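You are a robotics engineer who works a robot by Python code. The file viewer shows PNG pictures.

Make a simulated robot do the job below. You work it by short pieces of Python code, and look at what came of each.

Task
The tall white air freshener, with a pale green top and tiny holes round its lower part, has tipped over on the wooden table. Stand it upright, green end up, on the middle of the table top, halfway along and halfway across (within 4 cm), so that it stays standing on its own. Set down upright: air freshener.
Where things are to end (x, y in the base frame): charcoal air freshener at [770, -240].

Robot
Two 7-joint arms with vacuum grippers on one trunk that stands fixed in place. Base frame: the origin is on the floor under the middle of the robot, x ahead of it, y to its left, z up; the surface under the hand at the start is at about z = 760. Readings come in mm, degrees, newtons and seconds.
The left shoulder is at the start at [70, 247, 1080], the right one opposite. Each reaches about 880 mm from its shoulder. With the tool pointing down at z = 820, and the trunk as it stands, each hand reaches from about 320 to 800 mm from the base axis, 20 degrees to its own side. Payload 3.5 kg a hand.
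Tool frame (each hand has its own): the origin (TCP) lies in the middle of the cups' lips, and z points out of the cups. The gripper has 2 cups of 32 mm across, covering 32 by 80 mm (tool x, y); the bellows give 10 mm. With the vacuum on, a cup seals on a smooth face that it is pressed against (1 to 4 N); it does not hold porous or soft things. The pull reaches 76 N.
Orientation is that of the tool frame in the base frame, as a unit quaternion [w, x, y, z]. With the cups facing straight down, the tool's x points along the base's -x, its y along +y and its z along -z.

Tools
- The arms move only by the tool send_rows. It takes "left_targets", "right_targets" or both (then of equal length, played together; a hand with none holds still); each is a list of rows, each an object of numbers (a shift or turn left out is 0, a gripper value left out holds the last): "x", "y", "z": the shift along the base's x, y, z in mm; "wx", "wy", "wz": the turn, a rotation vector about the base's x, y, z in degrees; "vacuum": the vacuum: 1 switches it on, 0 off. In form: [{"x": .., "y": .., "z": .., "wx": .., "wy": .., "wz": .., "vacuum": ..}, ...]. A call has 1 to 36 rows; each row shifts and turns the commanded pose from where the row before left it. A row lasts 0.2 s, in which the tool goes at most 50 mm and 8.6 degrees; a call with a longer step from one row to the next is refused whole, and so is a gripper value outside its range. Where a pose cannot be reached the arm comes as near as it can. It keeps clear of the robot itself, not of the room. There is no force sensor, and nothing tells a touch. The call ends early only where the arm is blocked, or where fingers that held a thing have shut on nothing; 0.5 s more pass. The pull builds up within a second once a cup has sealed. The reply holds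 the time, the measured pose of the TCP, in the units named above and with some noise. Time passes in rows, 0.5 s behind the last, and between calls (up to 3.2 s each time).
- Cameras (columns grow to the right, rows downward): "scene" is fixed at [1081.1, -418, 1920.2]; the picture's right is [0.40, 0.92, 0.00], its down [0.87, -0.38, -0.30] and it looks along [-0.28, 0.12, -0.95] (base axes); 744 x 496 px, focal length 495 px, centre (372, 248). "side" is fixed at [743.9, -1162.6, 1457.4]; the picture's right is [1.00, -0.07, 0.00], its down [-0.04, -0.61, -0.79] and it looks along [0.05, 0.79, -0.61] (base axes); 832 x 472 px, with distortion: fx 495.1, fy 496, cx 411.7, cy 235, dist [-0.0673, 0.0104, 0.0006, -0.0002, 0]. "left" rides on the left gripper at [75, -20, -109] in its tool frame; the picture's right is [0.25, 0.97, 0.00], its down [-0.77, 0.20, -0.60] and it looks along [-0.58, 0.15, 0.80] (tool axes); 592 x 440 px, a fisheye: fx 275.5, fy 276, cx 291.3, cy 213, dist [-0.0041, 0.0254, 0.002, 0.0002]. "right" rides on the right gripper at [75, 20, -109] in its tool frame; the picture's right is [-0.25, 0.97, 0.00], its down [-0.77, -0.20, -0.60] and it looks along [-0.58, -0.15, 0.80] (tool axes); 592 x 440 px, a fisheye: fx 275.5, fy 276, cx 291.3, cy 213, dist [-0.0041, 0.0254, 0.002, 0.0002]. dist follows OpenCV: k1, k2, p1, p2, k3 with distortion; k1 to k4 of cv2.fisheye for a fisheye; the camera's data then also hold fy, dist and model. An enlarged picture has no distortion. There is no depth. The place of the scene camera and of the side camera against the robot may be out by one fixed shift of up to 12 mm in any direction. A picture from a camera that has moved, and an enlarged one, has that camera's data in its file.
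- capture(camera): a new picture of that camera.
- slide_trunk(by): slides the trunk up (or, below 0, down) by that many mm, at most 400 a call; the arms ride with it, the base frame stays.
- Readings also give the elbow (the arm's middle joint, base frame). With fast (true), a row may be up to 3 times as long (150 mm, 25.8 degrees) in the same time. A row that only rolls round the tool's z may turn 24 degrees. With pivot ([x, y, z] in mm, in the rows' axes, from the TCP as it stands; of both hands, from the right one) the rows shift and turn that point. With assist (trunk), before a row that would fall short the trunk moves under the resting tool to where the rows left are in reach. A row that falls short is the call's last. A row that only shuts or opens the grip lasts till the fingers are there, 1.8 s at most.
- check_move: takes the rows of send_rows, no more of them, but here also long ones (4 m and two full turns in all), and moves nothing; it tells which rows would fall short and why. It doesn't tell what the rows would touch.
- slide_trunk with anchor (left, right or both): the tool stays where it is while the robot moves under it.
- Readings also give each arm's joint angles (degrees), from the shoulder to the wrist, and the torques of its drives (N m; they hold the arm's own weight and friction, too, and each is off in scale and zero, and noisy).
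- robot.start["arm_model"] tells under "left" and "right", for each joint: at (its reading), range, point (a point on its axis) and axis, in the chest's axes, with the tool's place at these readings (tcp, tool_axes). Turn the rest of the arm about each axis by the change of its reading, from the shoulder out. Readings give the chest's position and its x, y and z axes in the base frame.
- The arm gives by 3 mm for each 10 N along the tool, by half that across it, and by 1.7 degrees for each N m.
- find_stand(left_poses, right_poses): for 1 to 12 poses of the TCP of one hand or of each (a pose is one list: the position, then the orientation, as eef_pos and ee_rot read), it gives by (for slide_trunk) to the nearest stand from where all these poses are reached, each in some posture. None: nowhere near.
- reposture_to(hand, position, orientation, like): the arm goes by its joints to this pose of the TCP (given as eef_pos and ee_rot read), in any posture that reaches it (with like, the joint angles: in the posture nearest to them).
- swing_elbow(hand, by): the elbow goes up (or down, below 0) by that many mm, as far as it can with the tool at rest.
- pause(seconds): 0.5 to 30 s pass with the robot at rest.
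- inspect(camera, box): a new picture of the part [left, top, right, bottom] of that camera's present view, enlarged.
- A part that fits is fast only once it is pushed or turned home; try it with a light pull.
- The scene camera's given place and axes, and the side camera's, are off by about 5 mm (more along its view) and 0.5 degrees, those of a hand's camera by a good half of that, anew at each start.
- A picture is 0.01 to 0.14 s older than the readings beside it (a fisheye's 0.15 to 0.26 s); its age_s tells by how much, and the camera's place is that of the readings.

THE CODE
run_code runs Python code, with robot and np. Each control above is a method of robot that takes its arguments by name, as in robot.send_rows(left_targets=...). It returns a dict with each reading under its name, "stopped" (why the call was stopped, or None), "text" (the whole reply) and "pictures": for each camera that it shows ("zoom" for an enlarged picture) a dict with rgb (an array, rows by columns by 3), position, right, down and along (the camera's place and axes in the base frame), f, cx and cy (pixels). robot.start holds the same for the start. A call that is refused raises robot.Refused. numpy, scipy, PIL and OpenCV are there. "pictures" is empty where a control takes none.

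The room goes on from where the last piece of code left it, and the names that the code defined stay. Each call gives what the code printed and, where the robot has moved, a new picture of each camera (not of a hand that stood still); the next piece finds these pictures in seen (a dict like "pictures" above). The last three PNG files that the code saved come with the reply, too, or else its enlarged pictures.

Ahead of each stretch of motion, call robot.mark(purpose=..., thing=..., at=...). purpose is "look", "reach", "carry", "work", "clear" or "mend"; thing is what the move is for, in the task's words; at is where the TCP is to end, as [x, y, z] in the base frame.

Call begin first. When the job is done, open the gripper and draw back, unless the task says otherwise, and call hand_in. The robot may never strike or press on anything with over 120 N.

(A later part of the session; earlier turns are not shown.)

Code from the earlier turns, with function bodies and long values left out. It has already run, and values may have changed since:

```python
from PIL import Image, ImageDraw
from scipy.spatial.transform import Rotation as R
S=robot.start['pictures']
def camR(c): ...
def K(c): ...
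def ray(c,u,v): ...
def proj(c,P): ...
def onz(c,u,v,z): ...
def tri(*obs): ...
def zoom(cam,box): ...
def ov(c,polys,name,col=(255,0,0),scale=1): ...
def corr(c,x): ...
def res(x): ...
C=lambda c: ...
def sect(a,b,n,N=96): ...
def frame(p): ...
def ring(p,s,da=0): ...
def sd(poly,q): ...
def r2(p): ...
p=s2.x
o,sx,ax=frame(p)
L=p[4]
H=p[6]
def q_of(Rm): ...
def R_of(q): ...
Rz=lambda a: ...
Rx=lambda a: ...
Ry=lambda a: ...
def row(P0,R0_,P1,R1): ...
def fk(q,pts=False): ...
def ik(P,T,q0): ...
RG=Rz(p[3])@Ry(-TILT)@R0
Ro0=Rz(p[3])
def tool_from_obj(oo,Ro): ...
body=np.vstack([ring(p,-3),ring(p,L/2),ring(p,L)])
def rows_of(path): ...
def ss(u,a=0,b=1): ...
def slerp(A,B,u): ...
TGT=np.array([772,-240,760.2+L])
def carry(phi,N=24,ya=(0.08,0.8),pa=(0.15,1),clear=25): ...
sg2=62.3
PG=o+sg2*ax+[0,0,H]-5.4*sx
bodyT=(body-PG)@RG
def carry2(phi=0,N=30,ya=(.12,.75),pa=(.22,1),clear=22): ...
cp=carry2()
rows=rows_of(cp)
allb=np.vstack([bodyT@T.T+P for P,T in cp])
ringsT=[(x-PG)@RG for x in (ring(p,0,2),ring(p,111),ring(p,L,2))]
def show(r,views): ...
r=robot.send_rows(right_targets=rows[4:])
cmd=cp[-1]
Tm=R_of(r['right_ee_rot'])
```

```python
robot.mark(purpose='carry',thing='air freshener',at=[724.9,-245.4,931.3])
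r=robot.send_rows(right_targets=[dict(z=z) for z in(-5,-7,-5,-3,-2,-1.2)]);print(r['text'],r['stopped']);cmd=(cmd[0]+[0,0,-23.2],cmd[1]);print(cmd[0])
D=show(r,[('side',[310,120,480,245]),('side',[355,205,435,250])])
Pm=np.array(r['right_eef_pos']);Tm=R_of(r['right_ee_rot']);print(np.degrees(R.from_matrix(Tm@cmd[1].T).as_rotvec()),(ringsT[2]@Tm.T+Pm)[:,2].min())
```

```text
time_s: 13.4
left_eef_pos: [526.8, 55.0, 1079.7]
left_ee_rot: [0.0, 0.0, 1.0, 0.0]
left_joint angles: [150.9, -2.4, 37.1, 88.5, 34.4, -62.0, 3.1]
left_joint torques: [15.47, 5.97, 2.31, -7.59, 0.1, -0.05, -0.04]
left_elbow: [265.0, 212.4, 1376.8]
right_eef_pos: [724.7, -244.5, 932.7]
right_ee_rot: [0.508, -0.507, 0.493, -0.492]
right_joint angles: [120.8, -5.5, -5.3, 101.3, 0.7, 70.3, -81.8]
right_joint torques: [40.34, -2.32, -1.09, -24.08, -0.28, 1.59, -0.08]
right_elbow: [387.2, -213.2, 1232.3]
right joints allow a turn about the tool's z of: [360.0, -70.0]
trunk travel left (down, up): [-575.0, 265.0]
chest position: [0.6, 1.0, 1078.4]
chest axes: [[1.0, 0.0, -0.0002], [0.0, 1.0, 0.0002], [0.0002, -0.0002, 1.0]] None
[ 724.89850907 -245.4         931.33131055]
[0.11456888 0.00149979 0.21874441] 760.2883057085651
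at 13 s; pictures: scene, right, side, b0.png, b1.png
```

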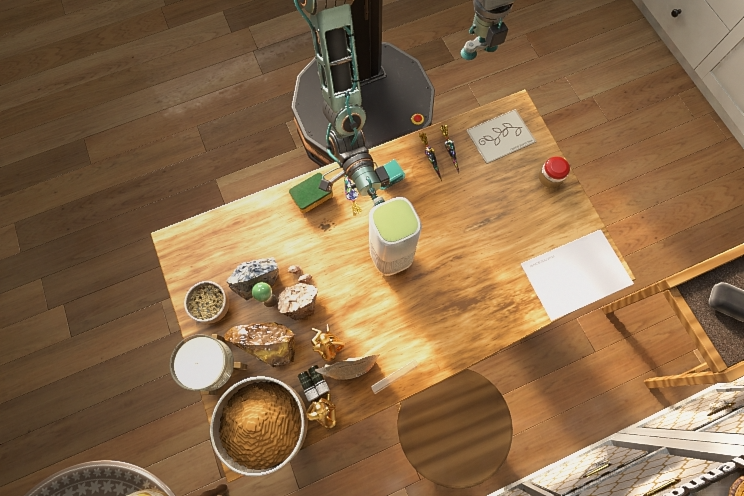

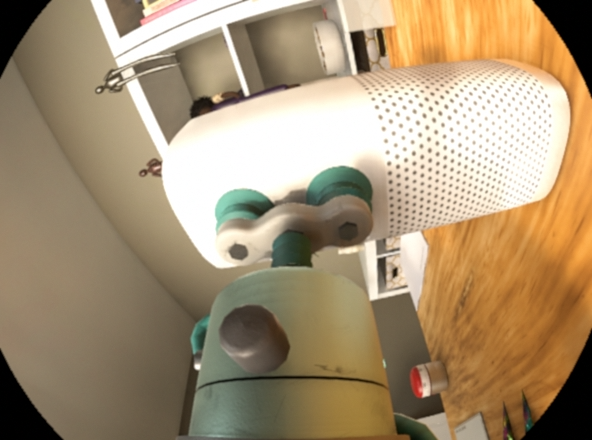

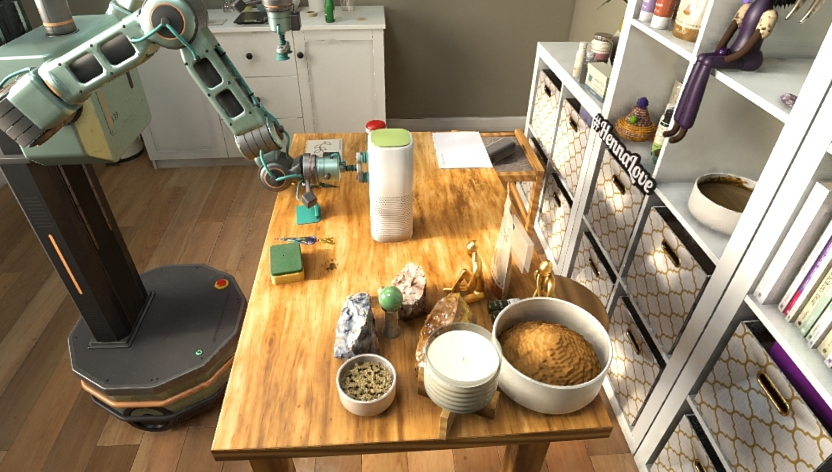

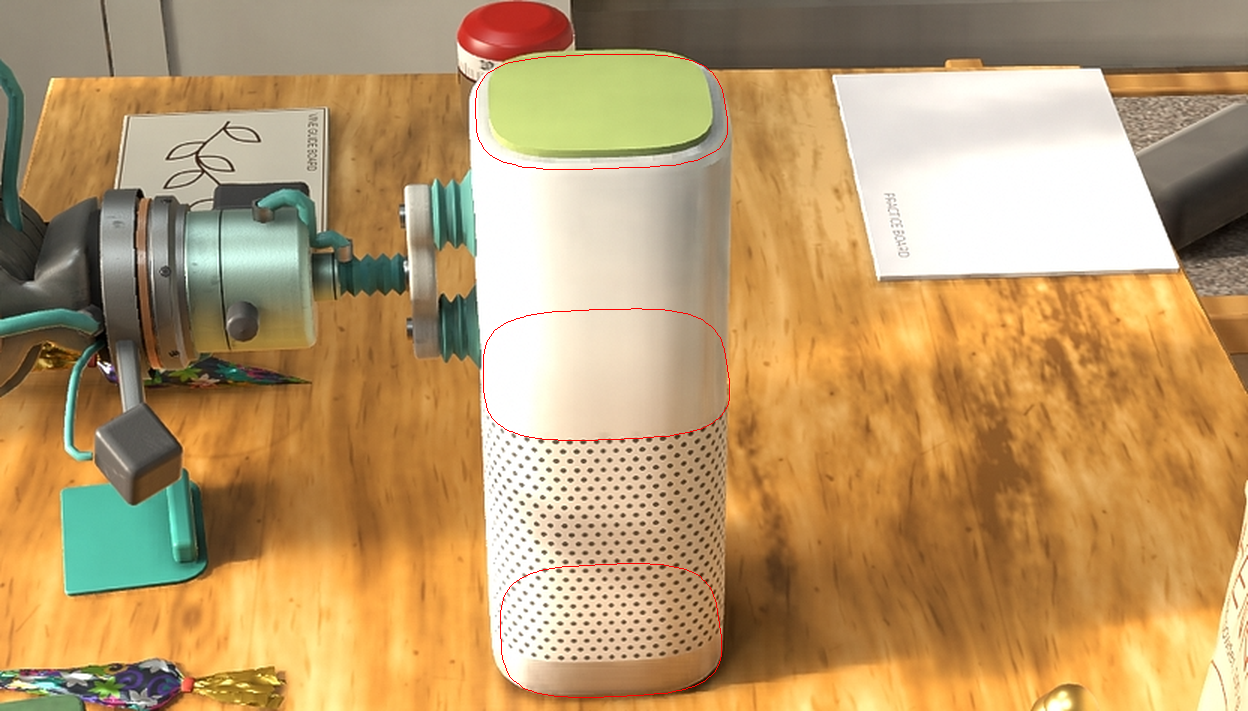

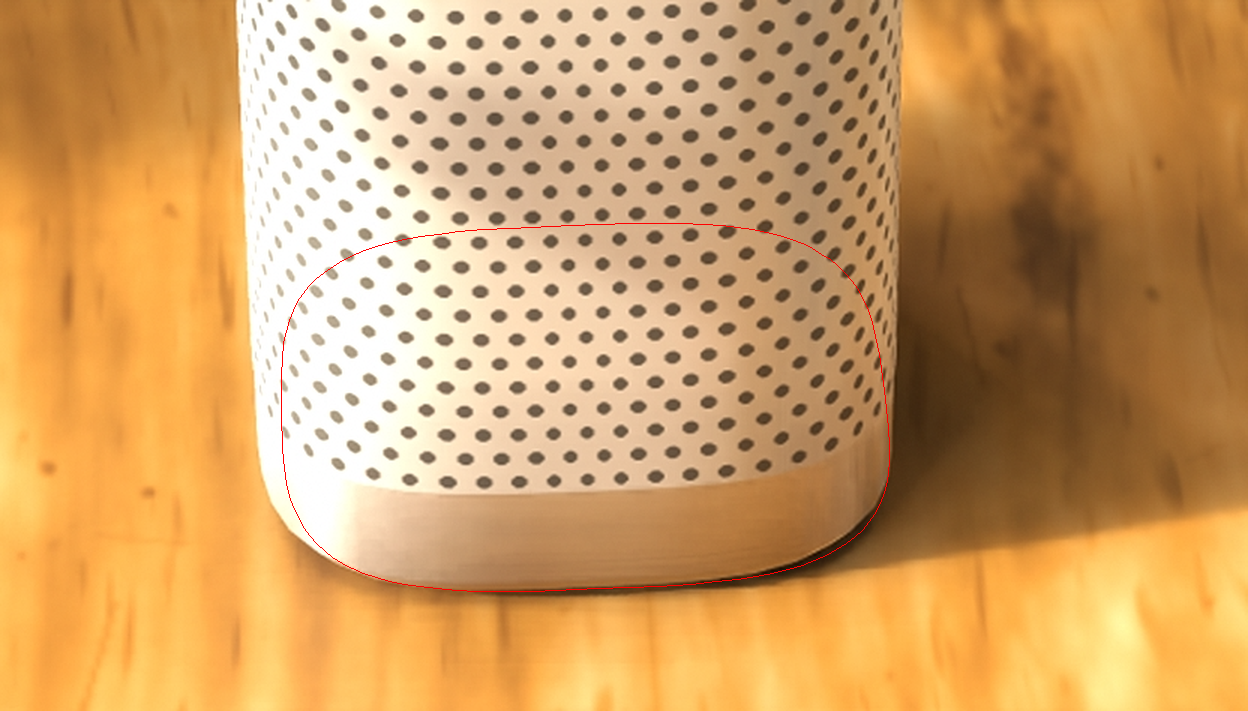

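```python
rows=[dict(vacuum=0)]+[dict(x=x,vacuum=0) for x in(-.3,-.7,-2,-5,-10,-17,-22,-22,-14,-7)]
chk=robot.check_move(right_targets=rows)['text'];print(chk)
if chk=='every row is in reach':
    robot.mark(purpose='clear',thing='air freshener',at=[624.9,-245.4,931.3])
    r=robot.send_rows(right_targets=rows[:1]);print(r['time_s'],r['right_eef_pos'],r['right_joint torques'])
    r=robot.send_rows(right_targets=[dict(x=x,vacuum=0) for x in(-2,-6,-10,-17,-22,-22,-14,-7)]);print(r['text'],r['stopped'])
    fin=[np.c_[sect(p[5]-d,p[6]-d,p[7])+[770,-240],np.full(97,z)] for z,d in((760.2,2),(760.2+L-111,0),(760.2+L,2))]
    E=[]
    for i,(n,b) in enumerate([('side',[290,120,470,250]),('scene',[330,180,480,300])]):
        c=zoom(n,b);c['name']=n;E.append(c);ov(C(c),fin,f'b{i}.png')
    now=robot.capture(camera='scene')['pictures']['scene']['rgb']
    Image.fromarray(np.clip(abs(now.astype(int)-S['scene']['rgb'].astype(int))*3,0,255).astype(np.uint8)).save('diff.png')
```

```text
every row is in reach
14.8 [723.7, -245.6, 930.9] [25.23, 0.03, -1.36, -4.42, -0.01, 0.91, -0.04]
time_s: 16.8
left_eef_pos: [526.8, 55.2, 1079.7]
left_ee_rot: [0.0, 0.0, 1.0, 0.0]
left_joint angles: [150.9, -2.4, 37.1, 88.5, 34.4, -62.0, 3.1]
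left_joint torques: [15.9, 6.15, 2.31, -7.71, 0.1, -0.05, -0.03]
left_elbow: [265.0, 212.4, 1376.8]
right_eef_pos: [626.0, -245.5, 931.6]
right_ee_rot: [0.508, -0.506, 0.493, -0.492]
right_joint angles: [125.4, -4.4, -2.8, 121.0, 3.3, 85.5, -81.7]
right_joint torques: [22.0, -0.87, -1.45, -2.92, -0.12, 0.95, -0.01]
right_elbow: [377.2, -218.2, 1258.0]
right joints allow a turn about the tool's z of: [310.0, -140.0]
trunk travel left (down, up): [-575.0, 265.0]
chest position: [0.5, 1.3, 1078.4]
chest axes: [[1.0, 0.0, -0.0001], [0.0, 1.0, 0.0], [0.0001, 0.0, 1.0]] None
at 17 s; pictures: scene, right, side, b0.png, b1.png, diff.png
```

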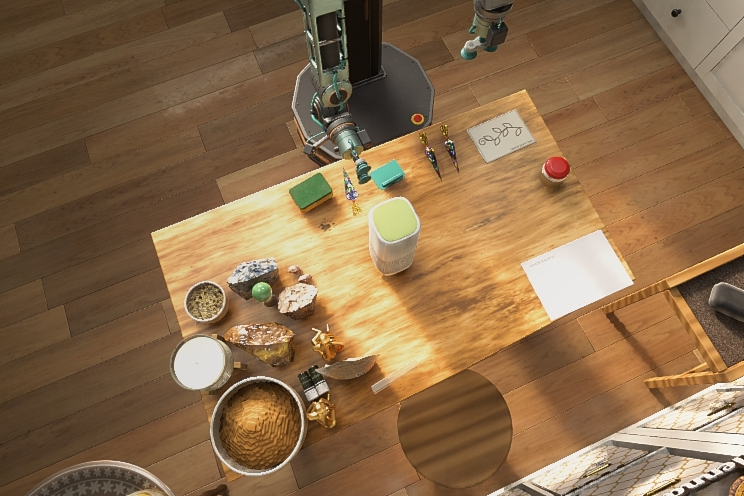

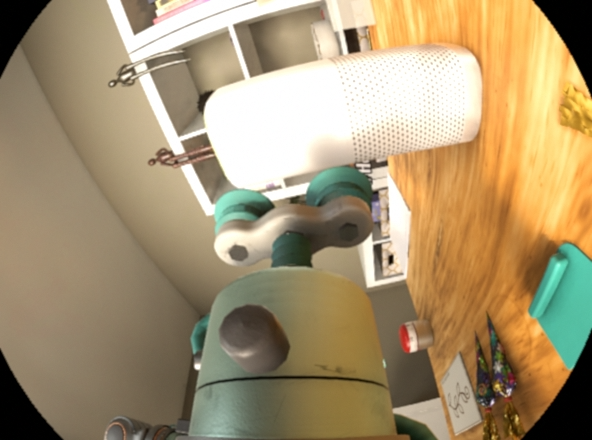

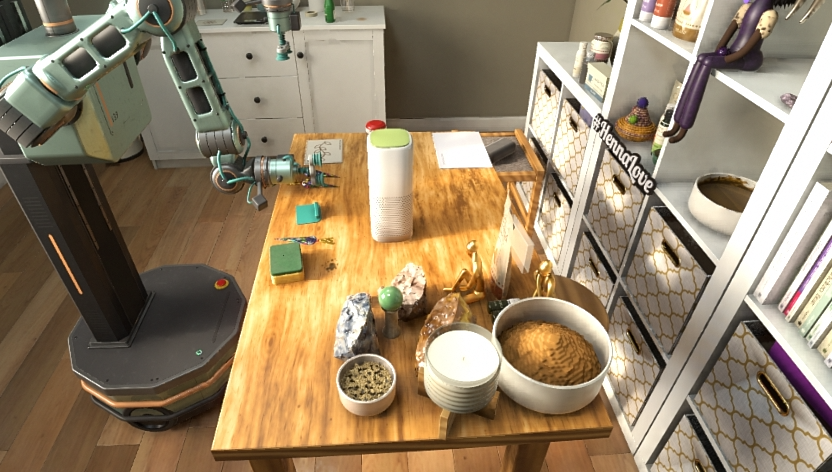

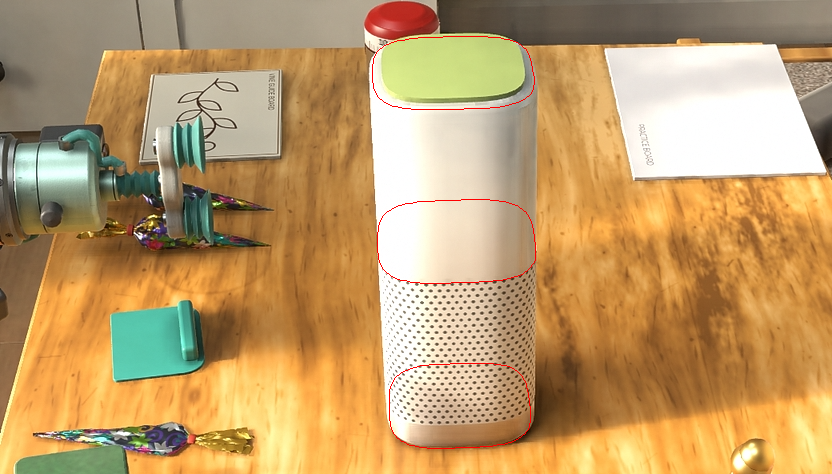

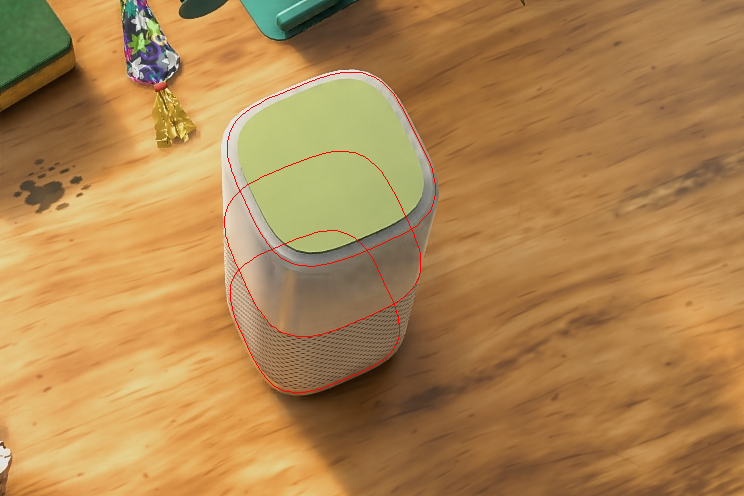

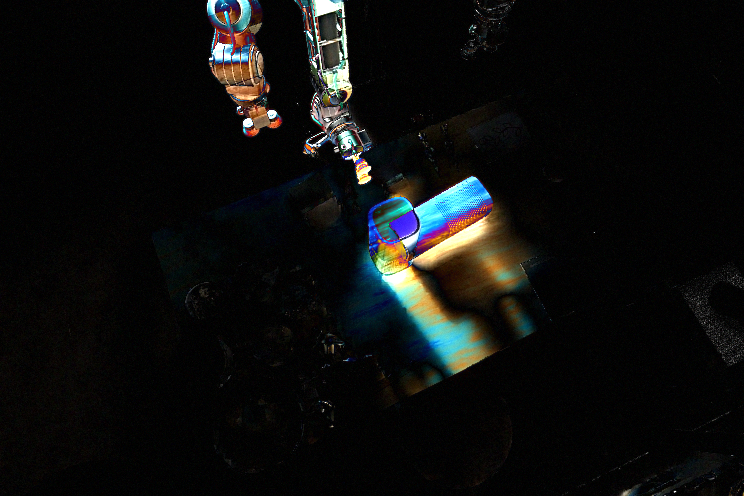

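Request:
hand_in()

```text
Handed in.
```

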